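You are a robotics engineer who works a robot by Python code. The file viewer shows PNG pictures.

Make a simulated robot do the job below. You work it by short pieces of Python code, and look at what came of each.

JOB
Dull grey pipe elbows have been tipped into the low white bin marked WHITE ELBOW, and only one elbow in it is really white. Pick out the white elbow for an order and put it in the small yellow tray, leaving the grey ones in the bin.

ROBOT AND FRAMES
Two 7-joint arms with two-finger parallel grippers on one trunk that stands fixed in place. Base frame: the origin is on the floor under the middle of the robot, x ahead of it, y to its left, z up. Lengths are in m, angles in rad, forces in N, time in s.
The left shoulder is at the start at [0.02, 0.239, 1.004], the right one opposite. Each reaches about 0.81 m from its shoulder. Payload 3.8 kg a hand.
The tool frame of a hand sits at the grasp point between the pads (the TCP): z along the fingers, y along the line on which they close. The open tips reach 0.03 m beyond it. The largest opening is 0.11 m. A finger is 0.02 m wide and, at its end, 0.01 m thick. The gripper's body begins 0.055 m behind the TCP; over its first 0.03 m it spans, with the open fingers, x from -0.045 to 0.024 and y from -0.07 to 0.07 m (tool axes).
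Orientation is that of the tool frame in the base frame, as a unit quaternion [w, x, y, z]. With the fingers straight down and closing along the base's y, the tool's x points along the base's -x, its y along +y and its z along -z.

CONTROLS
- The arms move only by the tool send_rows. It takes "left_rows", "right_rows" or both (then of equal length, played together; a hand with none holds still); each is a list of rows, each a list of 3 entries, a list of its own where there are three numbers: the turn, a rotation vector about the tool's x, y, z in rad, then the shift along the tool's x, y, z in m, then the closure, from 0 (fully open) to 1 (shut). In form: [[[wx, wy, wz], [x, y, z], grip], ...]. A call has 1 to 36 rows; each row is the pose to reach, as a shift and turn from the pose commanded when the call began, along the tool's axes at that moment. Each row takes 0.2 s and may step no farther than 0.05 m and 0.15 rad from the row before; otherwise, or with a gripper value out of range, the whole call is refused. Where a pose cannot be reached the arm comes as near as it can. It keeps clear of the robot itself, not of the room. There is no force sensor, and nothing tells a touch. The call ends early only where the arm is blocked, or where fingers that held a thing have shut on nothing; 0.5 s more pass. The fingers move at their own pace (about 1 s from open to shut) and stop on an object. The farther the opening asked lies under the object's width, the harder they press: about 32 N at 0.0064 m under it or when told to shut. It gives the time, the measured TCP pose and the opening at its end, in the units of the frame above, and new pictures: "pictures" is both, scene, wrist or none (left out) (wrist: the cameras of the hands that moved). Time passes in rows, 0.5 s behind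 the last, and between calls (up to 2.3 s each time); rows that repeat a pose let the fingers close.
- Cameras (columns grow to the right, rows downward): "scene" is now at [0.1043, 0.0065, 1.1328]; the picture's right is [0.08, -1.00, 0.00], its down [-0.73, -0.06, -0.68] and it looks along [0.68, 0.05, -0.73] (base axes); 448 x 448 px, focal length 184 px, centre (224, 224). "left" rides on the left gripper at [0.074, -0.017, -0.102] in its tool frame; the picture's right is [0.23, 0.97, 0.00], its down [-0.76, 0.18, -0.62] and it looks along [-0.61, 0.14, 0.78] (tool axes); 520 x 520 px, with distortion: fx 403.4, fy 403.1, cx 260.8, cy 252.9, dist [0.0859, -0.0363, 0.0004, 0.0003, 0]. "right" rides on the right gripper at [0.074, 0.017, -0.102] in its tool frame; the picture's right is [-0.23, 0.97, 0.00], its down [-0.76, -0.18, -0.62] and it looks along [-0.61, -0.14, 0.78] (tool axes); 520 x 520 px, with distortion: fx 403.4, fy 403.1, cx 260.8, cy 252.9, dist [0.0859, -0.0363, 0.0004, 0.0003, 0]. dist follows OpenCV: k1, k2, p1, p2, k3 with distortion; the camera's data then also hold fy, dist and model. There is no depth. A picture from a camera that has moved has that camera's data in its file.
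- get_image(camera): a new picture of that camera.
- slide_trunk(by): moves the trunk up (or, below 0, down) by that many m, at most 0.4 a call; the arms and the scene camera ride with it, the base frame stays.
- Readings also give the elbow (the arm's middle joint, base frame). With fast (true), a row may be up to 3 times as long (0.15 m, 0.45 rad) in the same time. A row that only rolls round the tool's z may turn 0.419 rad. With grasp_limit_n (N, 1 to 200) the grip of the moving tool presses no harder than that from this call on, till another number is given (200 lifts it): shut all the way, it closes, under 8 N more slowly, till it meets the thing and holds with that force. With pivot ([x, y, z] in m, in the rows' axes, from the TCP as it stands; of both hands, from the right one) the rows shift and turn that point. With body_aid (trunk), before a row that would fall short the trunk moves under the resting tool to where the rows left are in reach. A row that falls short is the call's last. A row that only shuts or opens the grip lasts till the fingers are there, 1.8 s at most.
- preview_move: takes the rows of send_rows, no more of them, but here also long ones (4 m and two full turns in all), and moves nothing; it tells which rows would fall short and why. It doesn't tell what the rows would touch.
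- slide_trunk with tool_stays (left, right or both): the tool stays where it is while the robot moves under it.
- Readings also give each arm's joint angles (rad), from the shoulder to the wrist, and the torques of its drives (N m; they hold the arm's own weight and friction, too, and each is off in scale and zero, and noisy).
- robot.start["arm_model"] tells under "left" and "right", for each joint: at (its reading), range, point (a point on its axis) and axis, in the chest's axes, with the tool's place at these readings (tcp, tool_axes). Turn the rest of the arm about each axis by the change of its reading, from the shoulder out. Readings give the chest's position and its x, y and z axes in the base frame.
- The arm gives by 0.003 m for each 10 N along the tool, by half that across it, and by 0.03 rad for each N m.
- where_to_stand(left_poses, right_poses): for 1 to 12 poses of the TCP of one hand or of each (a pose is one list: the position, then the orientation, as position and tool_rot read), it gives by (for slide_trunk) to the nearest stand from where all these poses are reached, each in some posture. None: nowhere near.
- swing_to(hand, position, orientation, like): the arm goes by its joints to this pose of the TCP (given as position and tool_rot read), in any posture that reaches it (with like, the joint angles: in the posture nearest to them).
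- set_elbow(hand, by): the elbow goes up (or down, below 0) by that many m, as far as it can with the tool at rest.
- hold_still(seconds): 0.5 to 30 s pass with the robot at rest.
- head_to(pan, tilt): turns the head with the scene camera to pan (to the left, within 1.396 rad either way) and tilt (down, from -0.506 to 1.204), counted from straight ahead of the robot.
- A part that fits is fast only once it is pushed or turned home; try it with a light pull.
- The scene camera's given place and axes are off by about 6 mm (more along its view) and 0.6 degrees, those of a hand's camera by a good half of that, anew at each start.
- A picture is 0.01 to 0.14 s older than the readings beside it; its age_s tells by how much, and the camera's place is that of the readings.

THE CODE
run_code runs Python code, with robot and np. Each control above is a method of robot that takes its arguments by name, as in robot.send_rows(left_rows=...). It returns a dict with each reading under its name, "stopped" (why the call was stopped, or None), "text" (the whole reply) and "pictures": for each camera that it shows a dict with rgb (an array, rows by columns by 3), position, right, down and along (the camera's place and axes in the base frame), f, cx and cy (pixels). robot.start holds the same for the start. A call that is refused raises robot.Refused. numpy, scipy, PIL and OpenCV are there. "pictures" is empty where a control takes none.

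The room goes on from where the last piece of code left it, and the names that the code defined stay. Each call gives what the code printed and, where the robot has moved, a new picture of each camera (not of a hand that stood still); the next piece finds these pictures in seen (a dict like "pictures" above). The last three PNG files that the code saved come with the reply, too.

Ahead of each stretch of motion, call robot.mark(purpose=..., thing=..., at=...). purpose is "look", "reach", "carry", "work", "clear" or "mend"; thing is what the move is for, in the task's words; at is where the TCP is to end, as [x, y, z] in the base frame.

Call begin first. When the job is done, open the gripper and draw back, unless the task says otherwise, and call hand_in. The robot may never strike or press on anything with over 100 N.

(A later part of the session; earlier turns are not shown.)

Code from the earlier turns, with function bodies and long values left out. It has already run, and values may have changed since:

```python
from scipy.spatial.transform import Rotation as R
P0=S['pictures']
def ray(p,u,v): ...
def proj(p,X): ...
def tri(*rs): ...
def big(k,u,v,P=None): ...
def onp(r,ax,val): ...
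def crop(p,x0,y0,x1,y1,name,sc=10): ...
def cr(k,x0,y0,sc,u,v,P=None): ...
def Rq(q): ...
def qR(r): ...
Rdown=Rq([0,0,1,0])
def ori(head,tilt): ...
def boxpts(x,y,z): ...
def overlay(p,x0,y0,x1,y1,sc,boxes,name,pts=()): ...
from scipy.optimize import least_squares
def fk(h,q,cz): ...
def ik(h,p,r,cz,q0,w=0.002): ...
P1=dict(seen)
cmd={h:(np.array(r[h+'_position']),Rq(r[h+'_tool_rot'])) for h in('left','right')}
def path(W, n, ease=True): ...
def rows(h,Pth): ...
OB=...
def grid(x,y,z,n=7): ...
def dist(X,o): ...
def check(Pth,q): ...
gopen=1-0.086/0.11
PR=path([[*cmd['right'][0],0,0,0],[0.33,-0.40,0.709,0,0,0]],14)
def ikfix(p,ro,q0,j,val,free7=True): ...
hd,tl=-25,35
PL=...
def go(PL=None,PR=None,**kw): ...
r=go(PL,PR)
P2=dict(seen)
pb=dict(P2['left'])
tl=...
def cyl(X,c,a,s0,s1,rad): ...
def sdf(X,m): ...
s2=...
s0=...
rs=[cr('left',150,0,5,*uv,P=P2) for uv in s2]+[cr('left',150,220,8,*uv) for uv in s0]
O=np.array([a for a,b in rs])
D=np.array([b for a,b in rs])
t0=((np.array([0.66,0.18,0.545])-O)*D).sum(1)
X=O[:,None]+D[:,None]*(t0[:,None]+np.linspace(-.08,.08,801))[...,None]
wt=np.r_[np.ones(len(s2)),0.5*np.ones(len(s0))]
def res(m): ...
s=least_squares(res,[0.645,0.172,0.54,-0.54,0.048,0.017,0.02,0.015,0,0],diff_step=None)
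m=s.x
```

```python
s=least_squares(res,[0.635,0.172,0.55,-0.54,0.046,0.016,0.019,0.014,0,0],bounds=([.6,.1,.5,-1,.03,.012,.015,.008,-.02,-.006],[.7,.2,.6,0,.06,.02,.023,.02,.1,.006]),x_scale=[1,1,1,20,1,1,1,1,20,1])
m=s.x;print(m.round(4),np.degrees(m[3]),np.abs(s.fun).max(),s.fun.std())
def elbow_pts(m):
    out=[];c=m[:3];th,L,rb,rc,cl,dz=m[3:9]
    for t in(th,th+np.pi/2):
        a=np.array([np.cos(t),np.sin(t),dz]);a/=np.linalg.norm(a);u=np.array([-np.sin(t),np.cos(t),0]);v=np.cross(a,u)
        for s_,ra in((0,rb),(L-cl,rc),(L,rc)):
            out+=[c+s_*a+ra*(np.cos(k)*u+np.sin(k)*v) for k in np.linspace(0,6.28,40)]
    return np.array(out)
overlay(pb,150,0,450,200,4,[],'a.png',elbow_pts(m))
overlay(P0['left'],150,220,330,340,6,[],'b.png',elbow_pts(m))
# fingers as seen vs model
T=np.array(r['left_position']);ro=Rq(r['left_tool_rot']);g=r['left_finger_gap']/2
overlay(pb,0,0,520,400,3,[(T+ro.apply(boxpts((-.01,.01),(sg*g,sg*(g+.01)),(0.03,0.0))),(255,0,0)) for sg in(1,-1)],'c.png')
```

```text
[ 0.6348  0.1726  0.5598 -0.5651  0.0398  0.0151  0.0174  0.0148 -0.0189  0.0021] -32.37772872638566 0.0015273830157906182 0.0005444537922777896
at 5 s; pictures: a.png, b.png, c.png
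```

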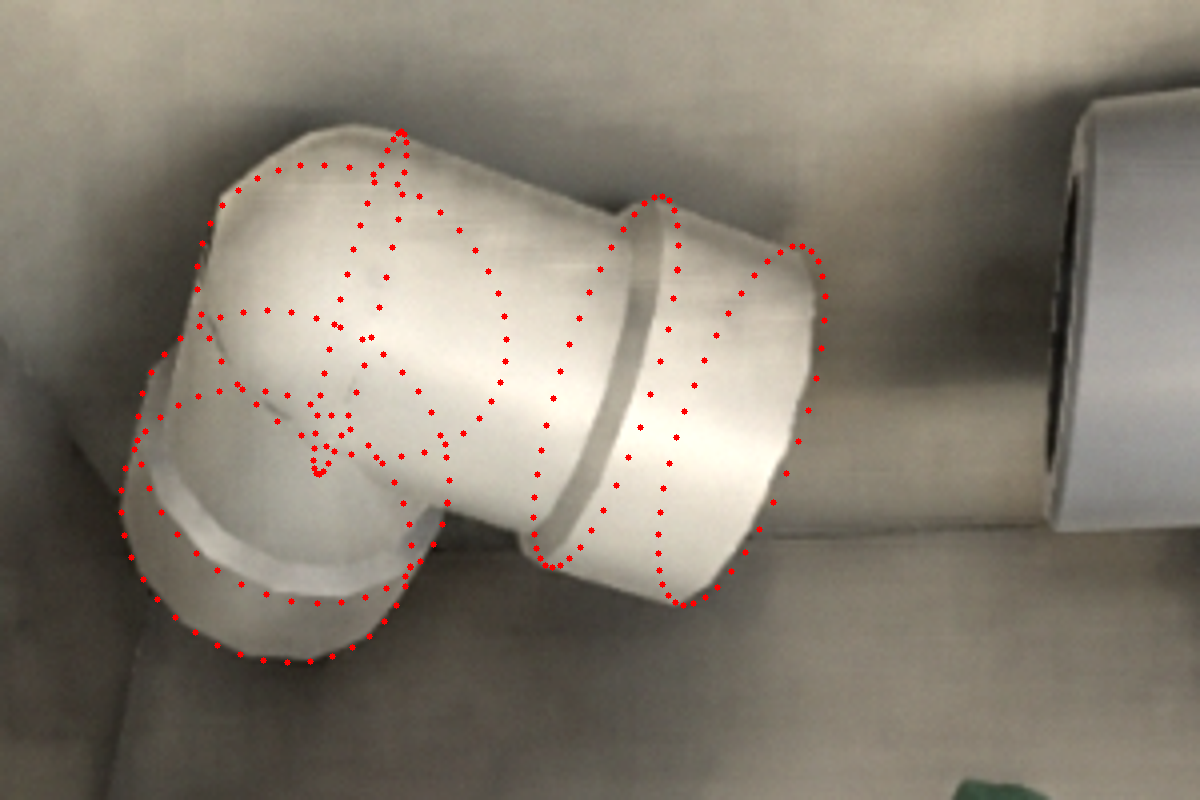

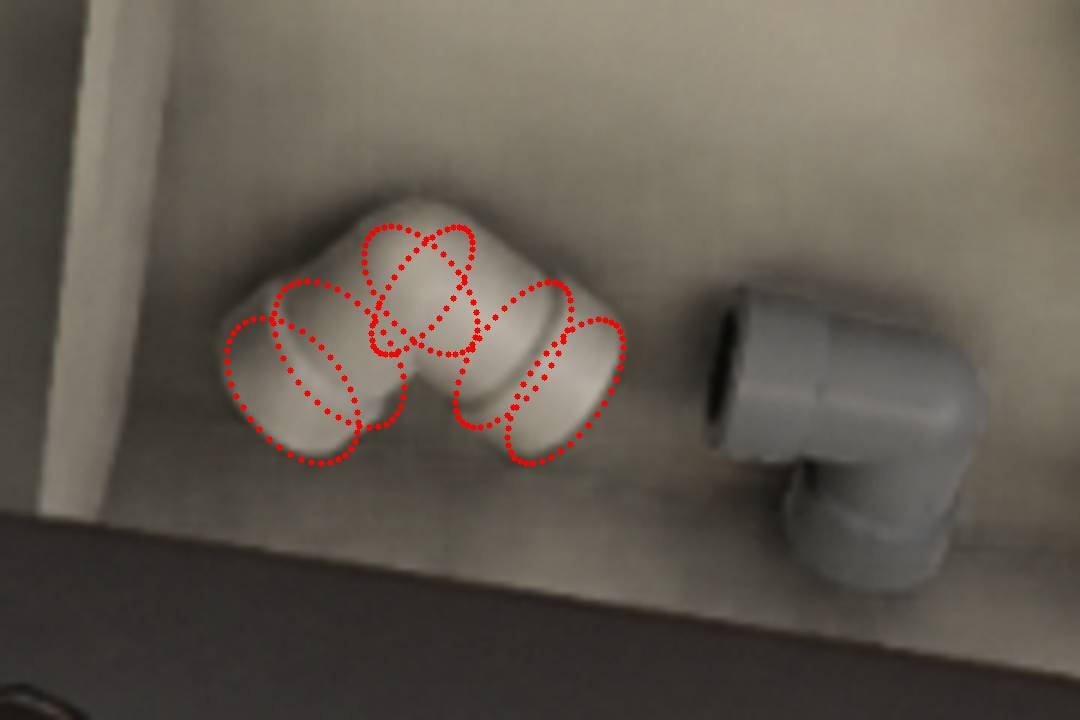

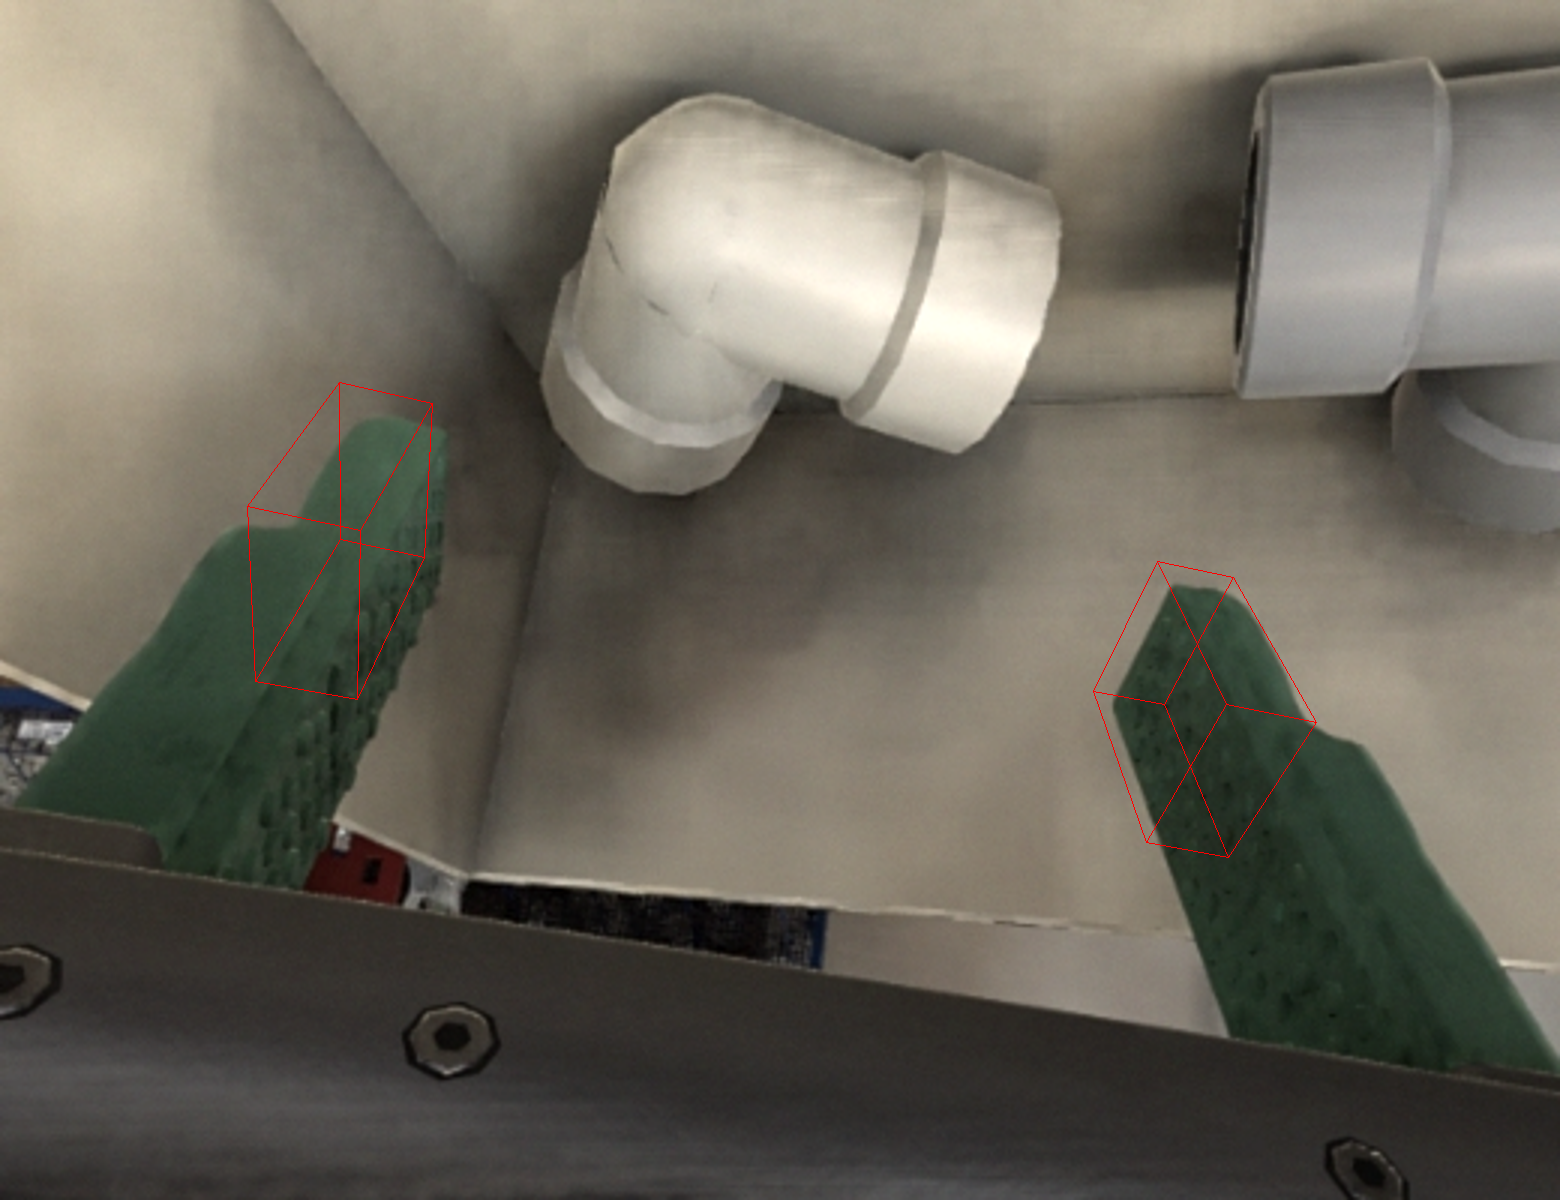

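```python
Rs={0:Rdown,1:Rdown,2:ro};PP={0:P0['left'],1:P1['left'],2:P2['left']}
def corr(p,rt,e,dp=np.zeros(3)):
    q=dict(p);W=R.from_rotvec(rt.apply(e[3:6]))
    q['position']=p['position']+rt.apply(e[:3])+dp
    for k in('right','down','along'):q[k]=W.apply(p[k])
    return q
# finger inner tip corners (tool) -> pixel in view 2
fin=[([.01,-g,.03],(446/3-.5,431/3-.5)),([.01,g,.03],(1175/3-.5,585/3-.5)),([-.01,g,.03],(1113/3-.5,707/3-.5))]
def lined(rr,a,b):
    o,d=rr;n=np.cross(d,b-a);return (a-o)@n/np.linalg.norm(n)
def res2(v):
    m=v[:9];e=v[9:15];x0,y0,dx,zf,zr,yaw=v[15:21];d0=v[21:24];d1=v[24:27]
    c={0:corr(PP[0],Rs[0],e,d0),1:corr(PP[1],Rs[1],e,d1),2:corr(PP[2],Rs[2],e)}
    rs=[ray(c[2],150+u/5-.5,w/5-.5) for u,w in s2]+[ray(c[0],150+u/8-.5,220+w/8-.5) for u,w in s0]
    O=np.array([a for a,b in rs]);D=np.array([b for a,b in rs]);t0=((np.array([0.645,0.18,0.555])-O)*D).sum(1)
    X=O[:,None]+D[:,None]*(t0[:,None]+np.linspace(-.06,.06,601))[...,None]
    out=list(wt*sdf(X,m).min(1)/0.0005)
    for X_,uv in fin: out+=list((proj(c[2],T+ro.apply(X_))[0]-uv)/2)
    B=lambda a,b,z:np.array([x0+a*np.cos(yaw)-b*np.sin(yaw),y0+a*np.sin(yaw)+b*np.cos(yaw),z])
    L=[(2,(90,0),B(0,0,zf),B(1,0,zf)),(2,(179,123),B(0,0,zf),B(1,0,zf)),(2,(270,137),B(dx,0,zf),B(dx,1,zf)),(2,(400,131.3),B(dx,0,zf),B(dx,1,zf)),
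       (2,(0,220),B(0,0,zr),B(1,0,zr)),(2,(140,284.5),B(0,0,zr),B(1,0,zr)),(2,(170,291.5),B(dx,0,zr),B(dx,1,zr)),(2,(380,309),B(dx,0,zr),B(dx,1,zr)),
       (2,(184,162),B(dx,0,0),B(dx,0,1)),(2,(159,285),B(dx,0,0),B(dx,0,1)),(0,(150+850/8-.5,220+648/8-.5),B(dx,0,zf),B(dx,1,zf)),
       (0,(150+52/8-.5,220+680/8-.5),B(0,-.003,zr),B(1,-.003,zr))]
    for k,uv,a,b in L: out.append(lined(ray(c[k],*uv),a,b)/(0.0006 if k==2 else 0.0015))
    out+=list(proj(c[0],B(-.003,-.003,zr))[0]-[458*520/1400-.5,436*520/1400-.5]);out+=list(proj(c[1],B(-.003,-.003,zr))[0]-[141.5,235.5])
    out.append((m[2]+m[8]*0.03-m[6]-zf)/0.001)
    return np.r_[out,e[:3]/0.003,e[3:]/0.006,d0/0.001,d1/0.001,(m[8]-0.03)/0.03]
v0=np.r_[m[:8],0.02,np.zeros(6),0.477,0.114,0.23,0.535,0.63,0,np.zeros(6)]
s=least_squares(res2,v0,x_scale=np.r_[[1,1,1,20,1,1,1,1,20],1,1,1,3,3,3,1,1,1,1,1,5,np.ones(6)]*1e-3)
v=s.x;print('elbow',v[:9].round(4),np.degrees(v[3]));print('cam',v[9:15].round(4));print('bin',v[15:21].round(4),v[21:].round(4));print(s.fun[53:].round(1),s.cost)
```

```text
elbow [ 0.6337  0.1697  0.5566 -0.5638  0.0403  0.015   0.0176  0.0163  0.0031] -32.30343585189881
cam [ 0.0028 -0.003  -0.0003  0.0011 -0.0028 -0.0027]
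bin [0.4736 0.112  0.2275 0.5383 0.6303 0.0151] [ 0.0007  0.0006 -0.0005  0.0003  0.      0.0002]
[ 2.1 -0.7 -0.9 -0.4 -1.2  0.2  0.8  1.  -0.3 -0.3 -0.5 -0.9  0.6  0.8 -0.7  0.4 -0.4 -1.2  0.2 -0.2 -0.   0.2  0.7  0.9 -1.  -0.1  0.2 -0.5 -0.5  0.7  0.6 -0.5  0.3  0.   0.2 -0.9] 19.6827684055803
at 5 s; pictures: none, as the robot has not moved
```

```python
ecam=v[9:15].copy();mel=v[:9].copy()
OB.update({'shelf':([.485,-1,.48],[.9,1,.538]),'binF':([.465,.109,.5],[.474,.44,.631]),'binR':([.47,.109,.5],[.705,.115,.631]),'binB':([.699,.109,.5],[.705,.44,.631]),'binL':([.47,.42,.5],[.705,.43,.631]),
 'trF':([.472,-.204,.5],[.481,-.084,.575]),'trL':([.472,-.091,.5],[.64,-.084,.575]),'trR':([.472,-.204,.5],[.64,-.198,.575]),'biggrey':([.51,.275,.5],[.61,.38,.595]),'grey':([.615,.233,.5],[.7,.3,.585])})
G=[0.6365,0.1815,0.5725,-27,35,1-0.076/0.11]
PD=path([PL[-1],G],4)
check(PD,np.array(r['left_joint angles']))
pv=robot.preview_move(left_rows=rows('left',PD))['text'];print(pv)
if 'every row' in pv:
    robot.mark(purpose="reach",thing="white elbow",at=G[:3])
    r=go(PD)
```

```text
[  0.633   0.19    0.615 -25.388  35.   ] [ 1.18  0.6  -1.34  1.29 -2.04  0.9  -2.86] 0.0 [(0.0, 'fing', 'grey'), (0.014, 'cam', 'binF'), (0.015, 'fing', 'binR')]
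[  0.634   0.187   0.599 -26.     35.   ] [ 1.16  0.58 -1.34  1.25 -2.04  0.86 -2.88] 0.0 [(0.0, 'fing', 'grey'), (0.007, 'cam', 'binF'), (0.013, 'fing', 'binR')]
[  0.636   0.184   0.583 -26.612  35.   ] [ 1.14  0.56 -1.35  1.21 -2.04  0.83 -2.91] 0.0 [(0.0, 'fing', 'grey'), (0.006, 'cam', 'binF'), (0.012, 'fing', 'binR')]
[  0.636   0.182   0.572 -27.     35.   ] [ 1.13  0.54 -1.35  1.18 -2.04  0.81 -2.93] 0.0 [(0.001, 'fing', 'grey'), (0.004, 'fing', 'shelf'), (0.007, 'cam', 'binF')]
every row is in reach
None
time_s: 6.4
left_position: [0.6363, 0.1825, 0.5716]
left_tool_rot: [0.291, 0.221, 0.928, -0.07]
left_finger_gap: 0.0749
left_joint angles: [1.129, 0.539, -1.356, 1.176, -2.035, 0.812, -2.929]
left_joint torques: [17.52, 0.35, 6.53, 2.3, -0.26, -0.57, 0.09]
left_elbow: [0.2866, 0.3795, 0.7837]
right_position: [0.328, -0.4004, 0.7074]
right_tool_rot: [0.0, 0.0, 1.0, 0.0]
right_finger_gap: 0.1099
right_joint angles: [1.115, 1.484, -1.112, 2.147, -1.6, 1.595, -2.487]
right_joint torques: [4.77, 4.87, 4.21, 1.13, 0.07, 0.01, -0.06]
right_elbow: [0.0766, -0.5571, 0.8908]
left joints allow a turn about the tool's z of: [0.175, -6.283]
trunk travel left (down, up): [-0.001, 0.569]
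chest position: [-0.0001, 0.0003, 0.9042]
chest axes: [[1.0, 0.0, 0.0], [0.0, 1.0, 0.0], [0.0, 0.0, 1.0]]
head pan, tilt: [0.077, 0.822]
at 6 s; pictures: scene, left
```

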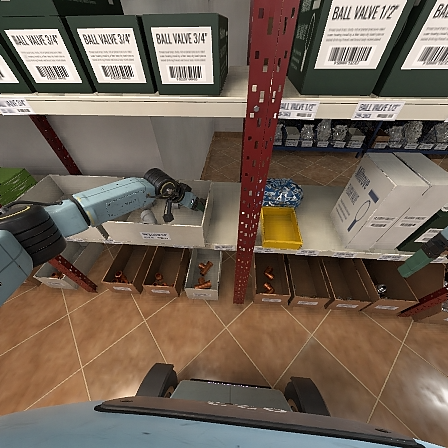

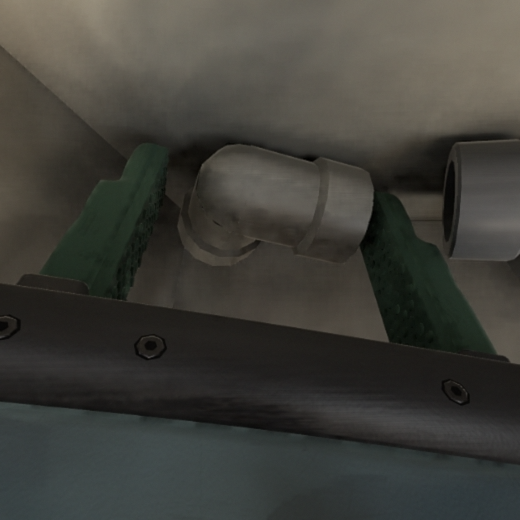

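```python
P3=dict(seen)
T3=np.array(r['left_position']);ro3=Rq(r['left_tool_rot']);g3=r['left_finger_gap']/2
pb=corr(P3['left'],ro3,ecam);pb['rgb']=np.clip(pb['rgb']*2.0,0,255).astype(np.uint8)
overlay(pb,40,80,520,360,3,[(T3+ro3.apply(boxpts((-.01,.01),(sg*g3,sg*(g3+.01)),(0.03,0.0))),(0,255,255)) for sg in(1,-1)],'c.png',elbow_pts(mel))
print(ro3.inv().apply(mel[:3]-T3), ro3.inv().apply(mel[:3]+0.04*np.array([.535,.845,0])-T3))
```

```text
[ 0.0058007  -0.01255151  0.01428854] [0.00260956 0.02726757 0.01644661]
at 6 s; pictures: c.png
```

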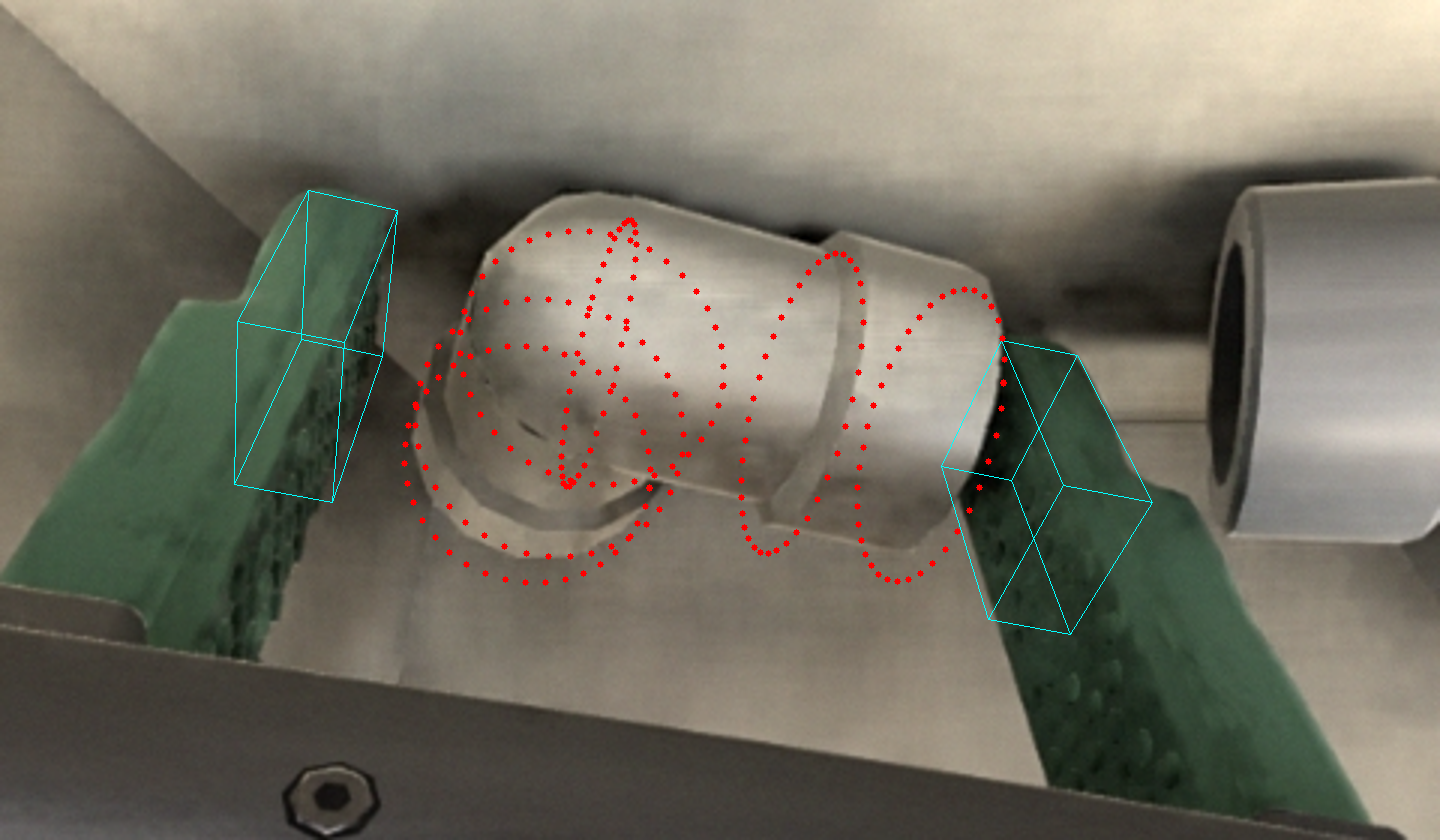

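```python
G2=np.array([G]*3,float);G2[:,2]-=0.0015;G2[:,5]=[0.42,1,1]
G2=G2[:2]
robot.mark(purpose="reach",thing="white elbow",at=G2[-1,:3].tolist())
r=go(G2,grasp_limit_n=22)
PC=path([G2[-1],[0.627,0.186,0.635,-25,35,1],[0.55,0.185,0.682,-20,35,1],[0.44,0.135,0.688,-14,33,1],[0.402,0.04,0.68,-10,32,1],[0.402,-0.07,0.66,-5,33,1],[0.44,-0.138,0.64,0,35,1],[0.50,-0.146,0.63,0,35,1]],24)
PT=path([PC[-1],[0.535,-0.146,0.61,0,35,1],[0.54,-0.146,0.572,0,35,1]],5)
qq=check(np.r_[PC,PT]*[1,1,1,1,1,0.5],np.array(r['left_joint angles']))
print(np.linalg.norm(np.diff(PC[:,:3],axis=0),axis=1).max())
print(robot.preview_move(left_rows=rows('left',np.r_[PC,PT]))['text'])
```

```text
None
time_s: 7.3
left_position: [0.6366, 0.1822, 0.57]
left_tool_rot: [0.292, 0.221, 0.928, -0.07]
left_finger_gap: 0.0621
left_joint angles: [1.127, 0.538, -1.356, 1.173, -2.035, 0.806, -2.93]
left_joint torques: [15.39, 1.17, 6.04, 2.23, -0.2, -0.47, 0.1]
left_elbow: [0.2862, 0.3772, 0.7869]
right_position: [0.3279, -0.4004, 0.7074]
right_tool_rot: [0.0, 0.0, 1.0, 0.0]
right_finger_gap: 0.1099
right_joint angles: [1.115, 1.484, -1.112, 2.147, -1.6, 1.595, -2.487]
right_joint torques: [4.54, 4.65, 4.01, 0.74, 0.07, -0.03, -0.02]
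right_elbow: [0.0766, -0.5571, 0.8908]
left joints allow a turn about the tool's z of: [0.175, -6.283]
trunk travel left (down, up): [-0.001, 0.569]
chest position: [-0.0002, 0.0003, 0.9042]
chest axes: [[1.0, 0.0, 0.0001], [0.0, 1.0, 0.0], [-0.0001, 0.0, 1.0]]
head pan, tilt: [0.077, 0.822]
[  0.636   0.183   0.586 -26.701  35.   ] [ 1.15  0.56 -1.35  1.21 -2.04  0.84 -2.91] 0.0 [(0.006, 'cam', 'binF'), (0.009, 'fing', 'grey'), (0.017, 'fing', 'shelf')]
[  0.634   0.184   0.604 -26.242  35.   ] [ 1.17  0.58 -1.34  1.26 -2.04  0.87 -2.88] 0.0 [(0.009, 'cam', 'binF'), (0.014, 'fing', 'grey'), (0.023, 'fing', 'binR')]
[  0.631   0.186   0.623 -25.594  35.   ] [ 1.19  0.6  -1.34  1.31 -2.04  0.91 -2.84] 0.0 [(0.017, 'fing', 'grey'), (0.019, 'cam', 'binF'), (0.024, 'fing', 'binR')]
[  0.625   0.186   0.64  -24.729  35.   ] [ 1.21  0.63 -1.33  1.37 -2.05  0.95 -2.79] 0.0 [(0.024, 'fing', 'binR'), (0.028, 'fing', 'grey'), (0.031, 'cam', 'binF')]
[  0.609   0.186   0.657 -23.468  35.   ] [ 1.23  0.67 -1.33  1.48 -2.08  1.01 -2.7 ] 0.0 [(0.025, 'fing', 'binR'), (0.044, 'cam', 'binF'), (0.044, 'fing', 'grey')]
[  0.582   0.186   0.672 -21.868  35.   ] [ 1.23  0.74 -1.32  1.63 -2.13  1.07 -2.59] 0.0 [(0.03, 'wrist', 'upper'), (0.032, 'fing', 'binR'), (0.032, 'fore', 'upper')]
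[  0.553   0.185   0.682 -20.185  35.   ] [ 1.23  0.79 -1.31  1.78 -2.17  1.13 -2.47] 0.0 [(0.029, 'wrist', 'upper'), (0.031, 'fore', 'upper'), (0.036, 'fing', 'binR')]
[  0.524   0.181   0.684 -18.584  34.802] [ 1.21  0.83 -1.31  1.91 -2.22  1.19 -2.36] 0.0 [(0.034, 'fing', 'binR'), (0.044, 'wrist', 'upper'), (0.046, 'fore', 'upper')]
[  0.491   0.169   0.686 -16.948  34.219] [ 1.2   0.84 -1.32  2.04 -2.26  1.27 -2.23] 0.0 [(0.029, 'fing', 'binF'), (0.029, 'fing', 'binR'), (0.066, 'wrist', 'upper')]
[  0.46    0.152   0.688 -15.335  33.499] [ 1.19  0.82 -1.33  2.14 -2.3   1.36 -2.1 ] 0.0 [(0.026, 'fing', 'binF'), (0.028, 'fing', 'binR'), (0.086, 'body', 'binF')]
[  0.438   0.132   0.688 -13.811  32.946] [ 1.19  0.77 -1.34  2.21 -2.34  1.46 -2.  ] 0.0 [(0.028, 'fing', 'binF'), (0.04, 'fing', 'binR'), (0.09, 'body', 'upright')]
[  0.42    0.105   0.686 -12.447  32.498] [ 1.19  0.68 -1.36  2.23 -2.37  1.55 -1.89] 0.0 [(0.037, 'fing', 'binF'), (0.042, 'fing', 'binR'), (0.077, 'fing', 'upright')]
[  0.406   0.07    0.683 -11.16   32.127] [ 1.18  0.56 -1.38  2.22 -2.4   1.64 -1.8 ] 0.0 [(0.042, 'fing', 'binF'), (0.046, 'fing', 'binR'), (0.066, 'fing', 'upright')]
[ 0.402  0.036  0.679 -9.81  32.002] [ 1.18  0.43 -1.41  2.16 -2.43  1.69 -1.73] 0.0 [(0.058, 'fing', 'binF'), (0.061, 'fing', 'binR'), (0.062, 'fing', 'upright')]
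[ 0.402  0.003  0.675 -8.423 32.152] [ 1.18  0.32 -1.43  2.08 -2.46  1.73 -1.68] 0.0 [(0.059, 'fing', 'upright'), (0.072, 'body', 'upright'), (0.082, 'fing', 'binF')]
[ 0.402 -0.03   0.669 -7.021 32.464] [ 1.18  0.21 -1.45  1.99 -2.49  1.74 -1.65] 0.0 [(0.052, 'fing', 'upright'), (0.068, 'body', 'upright'), (0.09, 'fing', 'trF')]
[ 0.402 -0.06   0.662 -5.564 32.852] [ 1.17  0.11 -1.47  1.9  -2.52  1.75 -1.61] 0.0 [(0.053, 'fing', 'upright'), (0.067, 'body', 'upright'), (0.083, 'fing', 'trF')]
[ 0.405 -0.087  0.656 -3.815 33.393] [ 1.17  0.02 -1.48  1.79 -2.54  1.75 -1.59] 0.0 [(0.051, 'fing', 'upright'), (0.067, 'body', 'upright'), (0.076, 'fing', 'trF')]
[ 0.416 -0.115  0.649 -1.661 34.267] [ 1.16 -0.07 -1.5   1.65 -2.57  1.72 -1.58] 0.0 [(0.041, 'fing', 'upright'), (0.059, 'body', 'upright'), (0.062, 'fing', 'trF')]
[ 0.432 -0.133  0.643 -0.223 34.899] [ 1.17 -0.14 -1.5   1.52 -2.59  1.68 -1.59] 0.0 [(0.036, 'fing', 'upright'), (0.046, 'body', 'upright'), (0.048, 'fing', 'trF')]
[ 0.447 -0.14   0.638  0.    35.   ] [ 1.17 -0.16 -1.5   1.43 -2.59  1.63 -1.62] 0.0 [(0.034, 'body', 'upright'), (0.034, 'fing', 'upright'), (0.036, 'fing', 'trF')]
[ 0.466 -0.144  0.635  0.    35.   ] [ 1.18 -0.18 -1.5   1.34 -2.59  1.57 -1.66] 0.0 [(0.021, 'body', 'upright'), (0.029, 'fing', 'trF'), (0.032, 'fing', 'trL')]
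[ 0.484 -0.146  0.632  0.    35.   ] [ 1.19 -0.2  -1.49  1.26 -2.58  1.52 -1.7 ] 0.0 [(0.02, 'body', 'upright'), (0.029, 'fing', 'trF'), (0.03, 'fing', 'trR')]
[ 0.5   -0.146  0.63   0.    35.   ] [ 1.2  -0.21 -1.48  1.19 -2.58  1.47 -1.73] 0.0 [(0.02, 'body', 'upright'), (0.028, 'fing', 'trR'), (0.029, 'fing', 'trL')]
[ 0.513 -0.146  0.626  0.    35.   ] [ 1.2  -0.23 -1.48  1.12 -2.57  1.43 -1.77] 0.0 [(0.02, 'body', 'upright'), (0.024, 'fing', 'trR'), (0.026, 'fing', 'trL')]
[ 0.53  -0.146  0.617  0.    35.   ] [ 1.2  -0.26 -1.48  1.01 -2.57  1.36 -1.81] 0.0 [(0.017, 'fing', 'trR'), (0.019, 'fing', 'trL'), (0.02, 'body', 'upright')]
[ 0.537 -0.146  0.603  0.    35.   ] [ 1.18 -0.28 -1.49  0.94 -2.58  1.31 -1.82] 0.0 [(0.013, 'fing', 'trR'), (0.015, 'fing', 'trL'), (0.02, 'body', 'upright')]
[ 0.539 -0.146  0.585  0.    35.   ] [ 1.16 -0.29 -1.5   0.88 -2.59  1.27 -1.83] 0.0 [(0.013, 'fing', 'trR'), (0.015, 'fing', 'trL'), (0.017, 'fing', 'shelf')]
[ 0.54  -0.146  0.572  0.    35.   ] [ 1.14 -0.31 -1.52  0.84 -2.6   1.23 -1.83] 0.0 [(0.004, 'fing', 'shelf'), (0.013, 'fing', 'trR'), (0.015, 'fing', 'trL')]
0.03753833098372834
every row is in reach
at 7 s; pictures: scene, left
```

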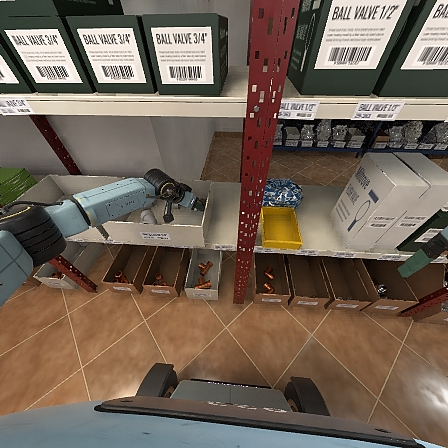

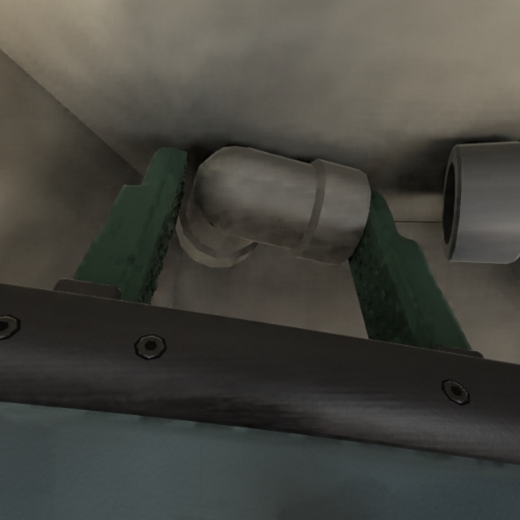

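```python
a=robot.get_image(camera='left');print(a['text'])
pb=dict(a['pictures']['left']);pb['rgb']=np.clip(pb['rgb']*2.0,0,255).astype(np.uint8)
T4=np.array(r['left_position']);ro4=Rq(r['left_tool_rot']);pb=corr(pb,ro4,ecam);g4=0.031
overlay(pb,40,80,520,360,3,[(T4+ro4.apply(boxpts((-.01,.01),(sg*g4,sg*(g4+.01)),(0.03,0.0))),(0,255,255)) for sg in(1,-1)],'c.png')
```

```text
taken
at 7 s; pictures: c.png
```

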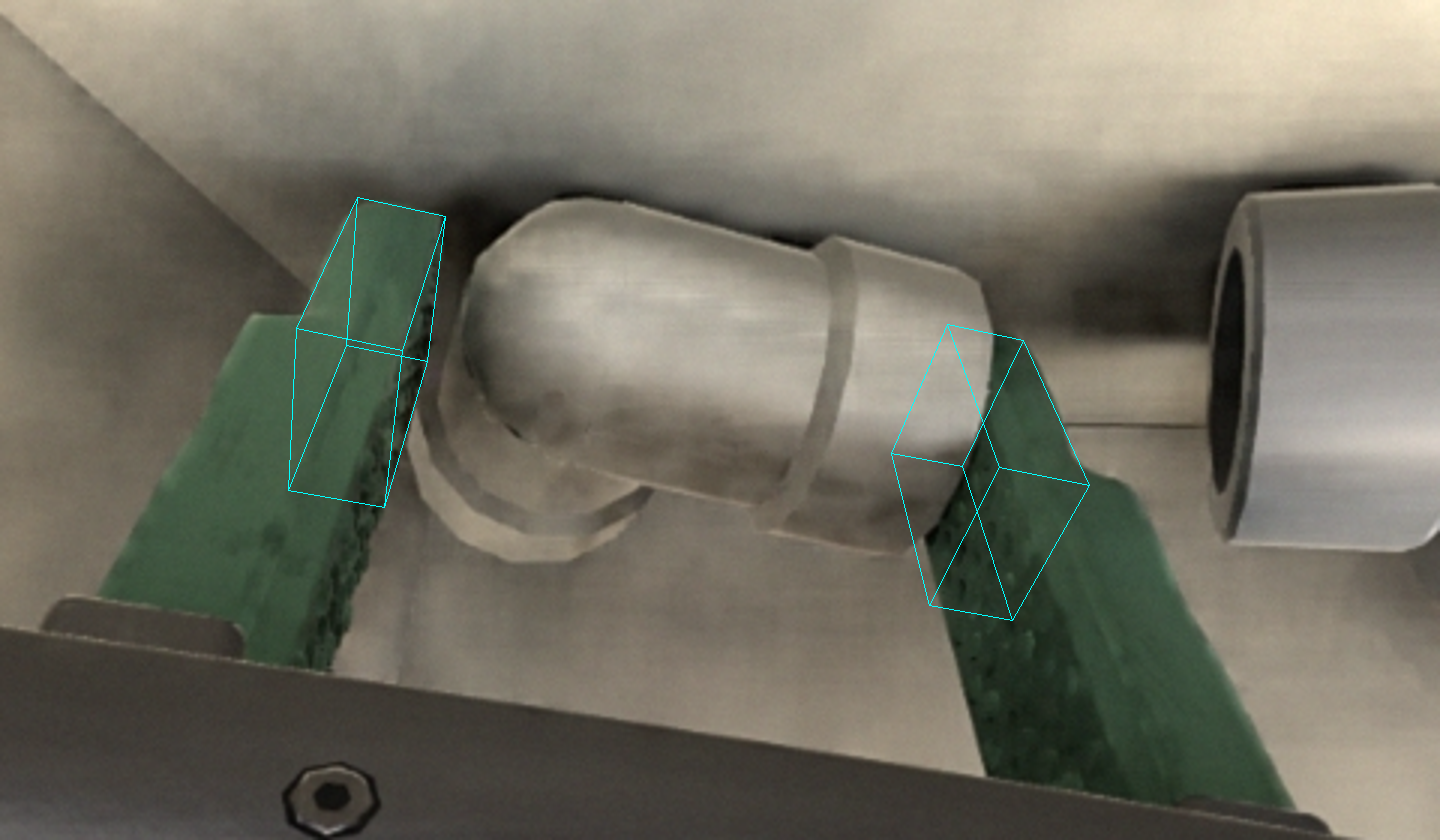

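```python
robot.mark(purpose="carry",thing="white elbow",at=PC[4,:3].tolist())
r=go(PC[:5])
```

```text
None
time_s: 8.8
left_position: [0.6089, 0.1863, 0.6553]
left_tool_rot: [0.294, 0.193, 0.934, -0.061]
left_finger_gap: 0.0619
left_joint angles: [1.23, 0.674, -1.335, 1.482, -2.086, 1.002, -2.698]
left_joint torques: [16.8, 0.43, 8.03, 1.7, -0.2, -0.58, 0.05]
left_elbow: [0.2781, 0.4189, 0.8235]
right_position: [0.3282, -0.4004, 0.7073]
right_tool_rot: [0.0, 0.0, 1.0, 0.0]
right_finger_gap: 0.1099
right_joint angles: [1.115, 1.484, -1.112, 2.147, -1.6, 1.595, -2.487]
right_joint torques: [5.49, 4.24, 3.68, 0.4, 0.05, -0.02, -0.12]
right_elbow: [0.0766, -0.5571, 0.8908]
left joints allow a turn about the tool's z of: [0.349, -6.283]
trunk travel left (down, up): [-0.001, 0.569]
chest position: [0.0001, 0.0003, 0.9042]
chest axes: [[1.0, 0.0, -0.0002], [0.0, 1.0, 0.0], [0.0002, 0.0, 1.0]]
head pan, tilt: [0.077, 0.822]
at 9 s; pictures: scene, left
```

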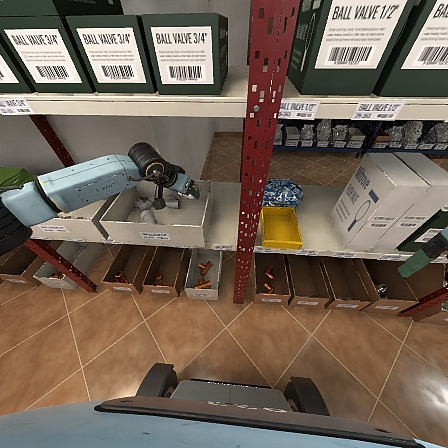

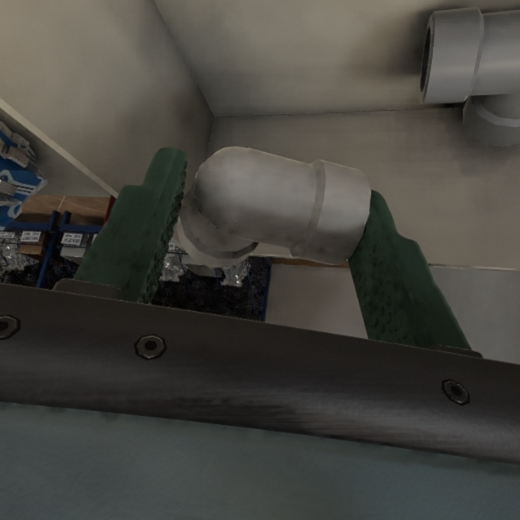

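```python
robot.mark(purpose="carry",thing="white elbow",at=PC[-1,:3].tolist())
r=go(PC[5:])
```

```text
None
time_s: 13.0
left_position: [0.499, -0.1445, 0.6296]
left_tool_rot: [0.299, 0.0, 0.954, -0.001]
left_finger_gap: 0.0619
left_joint angles: [1.307, -0.208, -1.632, 1.194, -2.419, 1.4, -1.637]
left_joint torques: [15.38, -2.51, 6.23, 1.75, -0.76, -0.03, 0.1]
left_elbow: [0.3197, 0.1428, 0.8226]
right_position: [0.3285, -0.4004, 0.707]
right_tool_rot: [0.0, 0.0, 1.0, 0.0]
right_finger_gap: 0.1099
right_joint angles: [1.115, 1.482, -1.112, 2.145, -1.602, 1.595, -2.487]
right_joint torques: [5.31, 5.3, 3.91, 0.87, 0.14, -0.04, -0.12]
right_elbow: [0.0766, -0.5571, 0.8908]
left joints allow a turn about the tool's z of: [1.571, -4.887]
trunk travel left (down, up): [-0.001, 0.569]
chest position: [-0.0001, 0.0003, 0.9042]
chest axes: [[1.0, 0.0, 0.0], [0.0, 1.0, 0.0], [0.0, 0.0, 1.0]]
head pan, tilt: [0.077, 0.822]
at 13 s; pictures: scene, left
```

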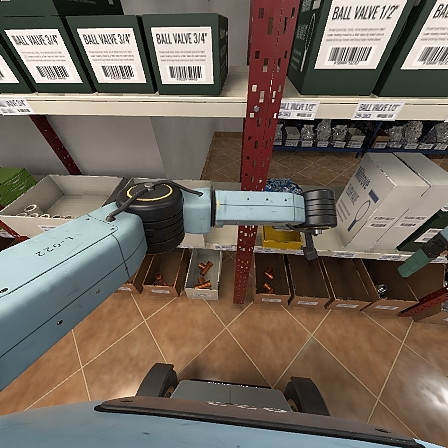

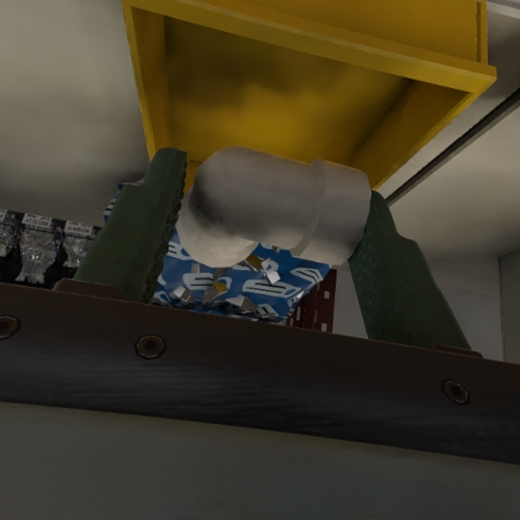

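```python
P5=dict(seen)
ro5=Rq(r['left_tool_rot']);c5=corr(P5['left'],ro5,ecam);c5['rgb']=np.clip(c5['rgb']*2.0,0,255).astype(np.uint8)
crop(c5,100,0,520,260,'a.png',3)
pr=dict(P0['right']);crop(pr,220,110,390,300,'b.png',7)
print('front-left rim',tri(ray(c5,496,79),big('right',974,366),ray(P1['right'],389,192)))
for z in (0.57,0.575,0.58):
    print(z,[onp(ray(c5,*uv),2,z) for uv in [(496,79),(476,93),(132,8),(156,148),(368,178)]])
for z in (0.53,0.535,0.54):
    print(z,[onp(ray(c5,*uv),2,z) for uv in [(165,20),(170,140),(410,82),(355,155)]])
```

```text
front-left rim (array([ 0.4743, -0.0842,  0.57  ]), [0.0002, 0.0011, 0.001])
0.57 [array([ 0.474 , -0.0843,  0.57  ]), array([ 0.4812, -0.0856,  0.57  ]), array([ 0.4833, -0.1979,  0.57  ]), array([ 0.5633, -0.196 ,  0.57  ]), array([ 0.5472, -0.0923,  0.57  ])]
0.575 [array([ 0.4692, -0.0882,  0.575 ]), array([ 0.476 , -0.0895,  0.575 ]), array([ 0.4781, -0.1962,  0.575 ]), array([ 0.554 , -0.1944,  0.575 ]), array([ 0.5388, -0.0959,  0.575 ])]
0.58 [array([ 0.4645, -0.0922,  0.58  ]), array([ 0.4709, -0.0934,  0.58  ]), array([ 0.4728, -0.1945,  0.58  ]), array([ 0.5448, -0.1928,  0.58  ]), array([ 0.5304, -0.0995,  0.58  ])]
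0.53 [array([ 0.5265, -0.1978,  0.53  ]), array([ 0.6224, -0.1987,  0.53  ]), array([ 0.525 , -0.0852,  0.53  ]), array([ 0.5913, -0.0831,  0.53  ])]
0.535 [array([ 0.5213, -0.1966,  0.535 ]), array([ 0.6137, -0.1975,  0.535 ]), array([ 0.5198, -0.088 ,  0.535 ]), array([ 0.5837, -0.0859,  0.535 ])]
0.54 [array([ 0.516 , -0.1954,  0.54  ]), array([ 0.605 , -0.1962,  0.54  ]), array([ 0.5146, -0.0908,  0.54  ]), array([ 0.5762, -0.0888,  0.54  ])]
at 13 s; pictures: a.png, b.png
```

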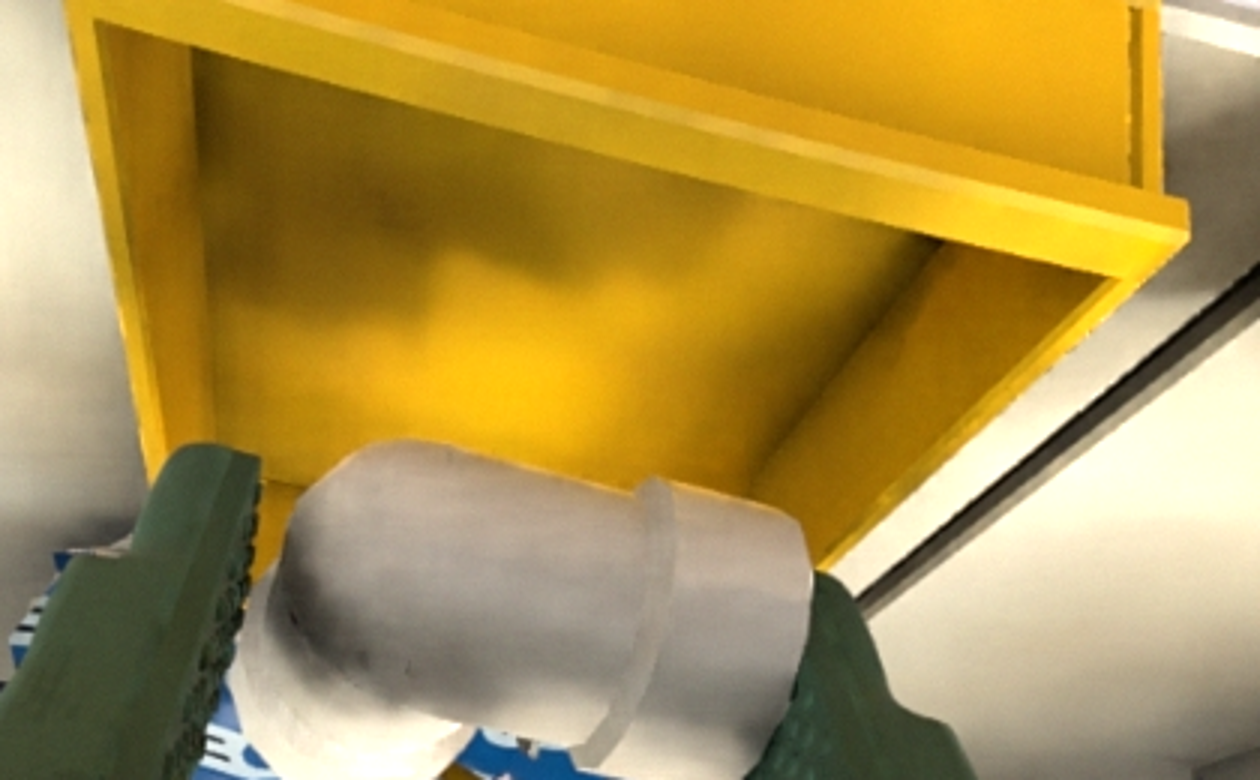

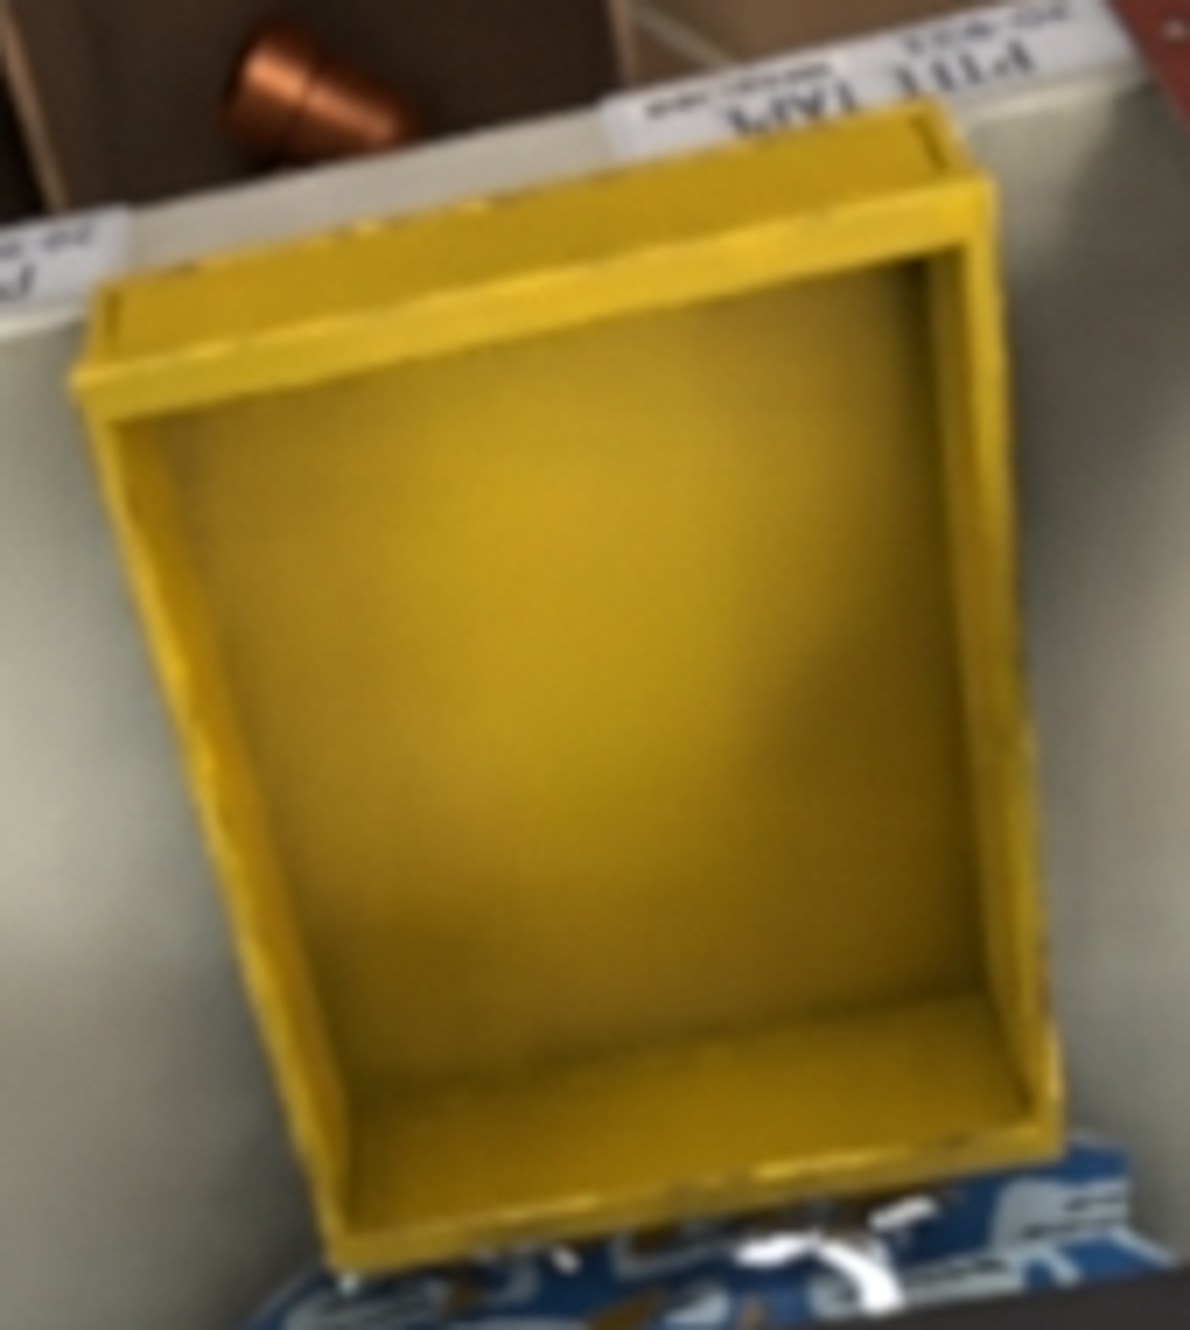

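```python
PT=path([PC[-1],[0.528,-0.1445,0.608,0,35,1],[0.536,-0.144,0.571,0,35,1]],5)
pv=robot.preview_move(left_rows=rows('left',PT))['text'];print(pv)
if 'every row' in pv:
    robot.mark(purpose="carry",thing="white elbow",at=PT[-1,:3].tolist())
    r=go(PT)
```

```text
every row is in reach
None
time_s: 14.4
left_position: [0.537, -0.141, 0.5707]
left_tool_rot: [0.3, 0.001, 0.954, -0.002]
left_finger_gap: 0.0619
left_joint angles: [1.223, -0.286, -1.688, 0.885, -2.438, 1.187, -1.735]
left_joint torques: [14.48, -4.33, 4.98, 1.41, -0.39, -0.14, 0.0]
left_elbow: [0.3026, 0.1186, 0.8009]
right_position: [0.3284, -0.4003, 0.7071]
right_tool_rot: [0.0, 0.0, 1.0, 0.0]
right_finger_gap: 0.1099
right_joint angles: [1.115, 1.482, -1.112, 2.145, -1.602, 1.595, -2.487]
right_joint torques: [4.73, 4.57, 3.93, 1.03, 0.08, -0.03, -0.03]
right_elbow: [0.0766, -0.5571, 0.8908]
left joints allow a turn about the tool's z of: [1.396, -4.887]
trunk travel left (down, up): [-0.001, 0.569]
chest position: [-0.0002, 0.0004, 0.9042]
chest axes: [[1.0, 0.0, 0.0002], [0.0, 1.0, -0.0001], [-0.0002, 0.0001, 1.0]]
head pan, tilt: [0.077, 0.822]
at 14 s; pictures: scene, left
```

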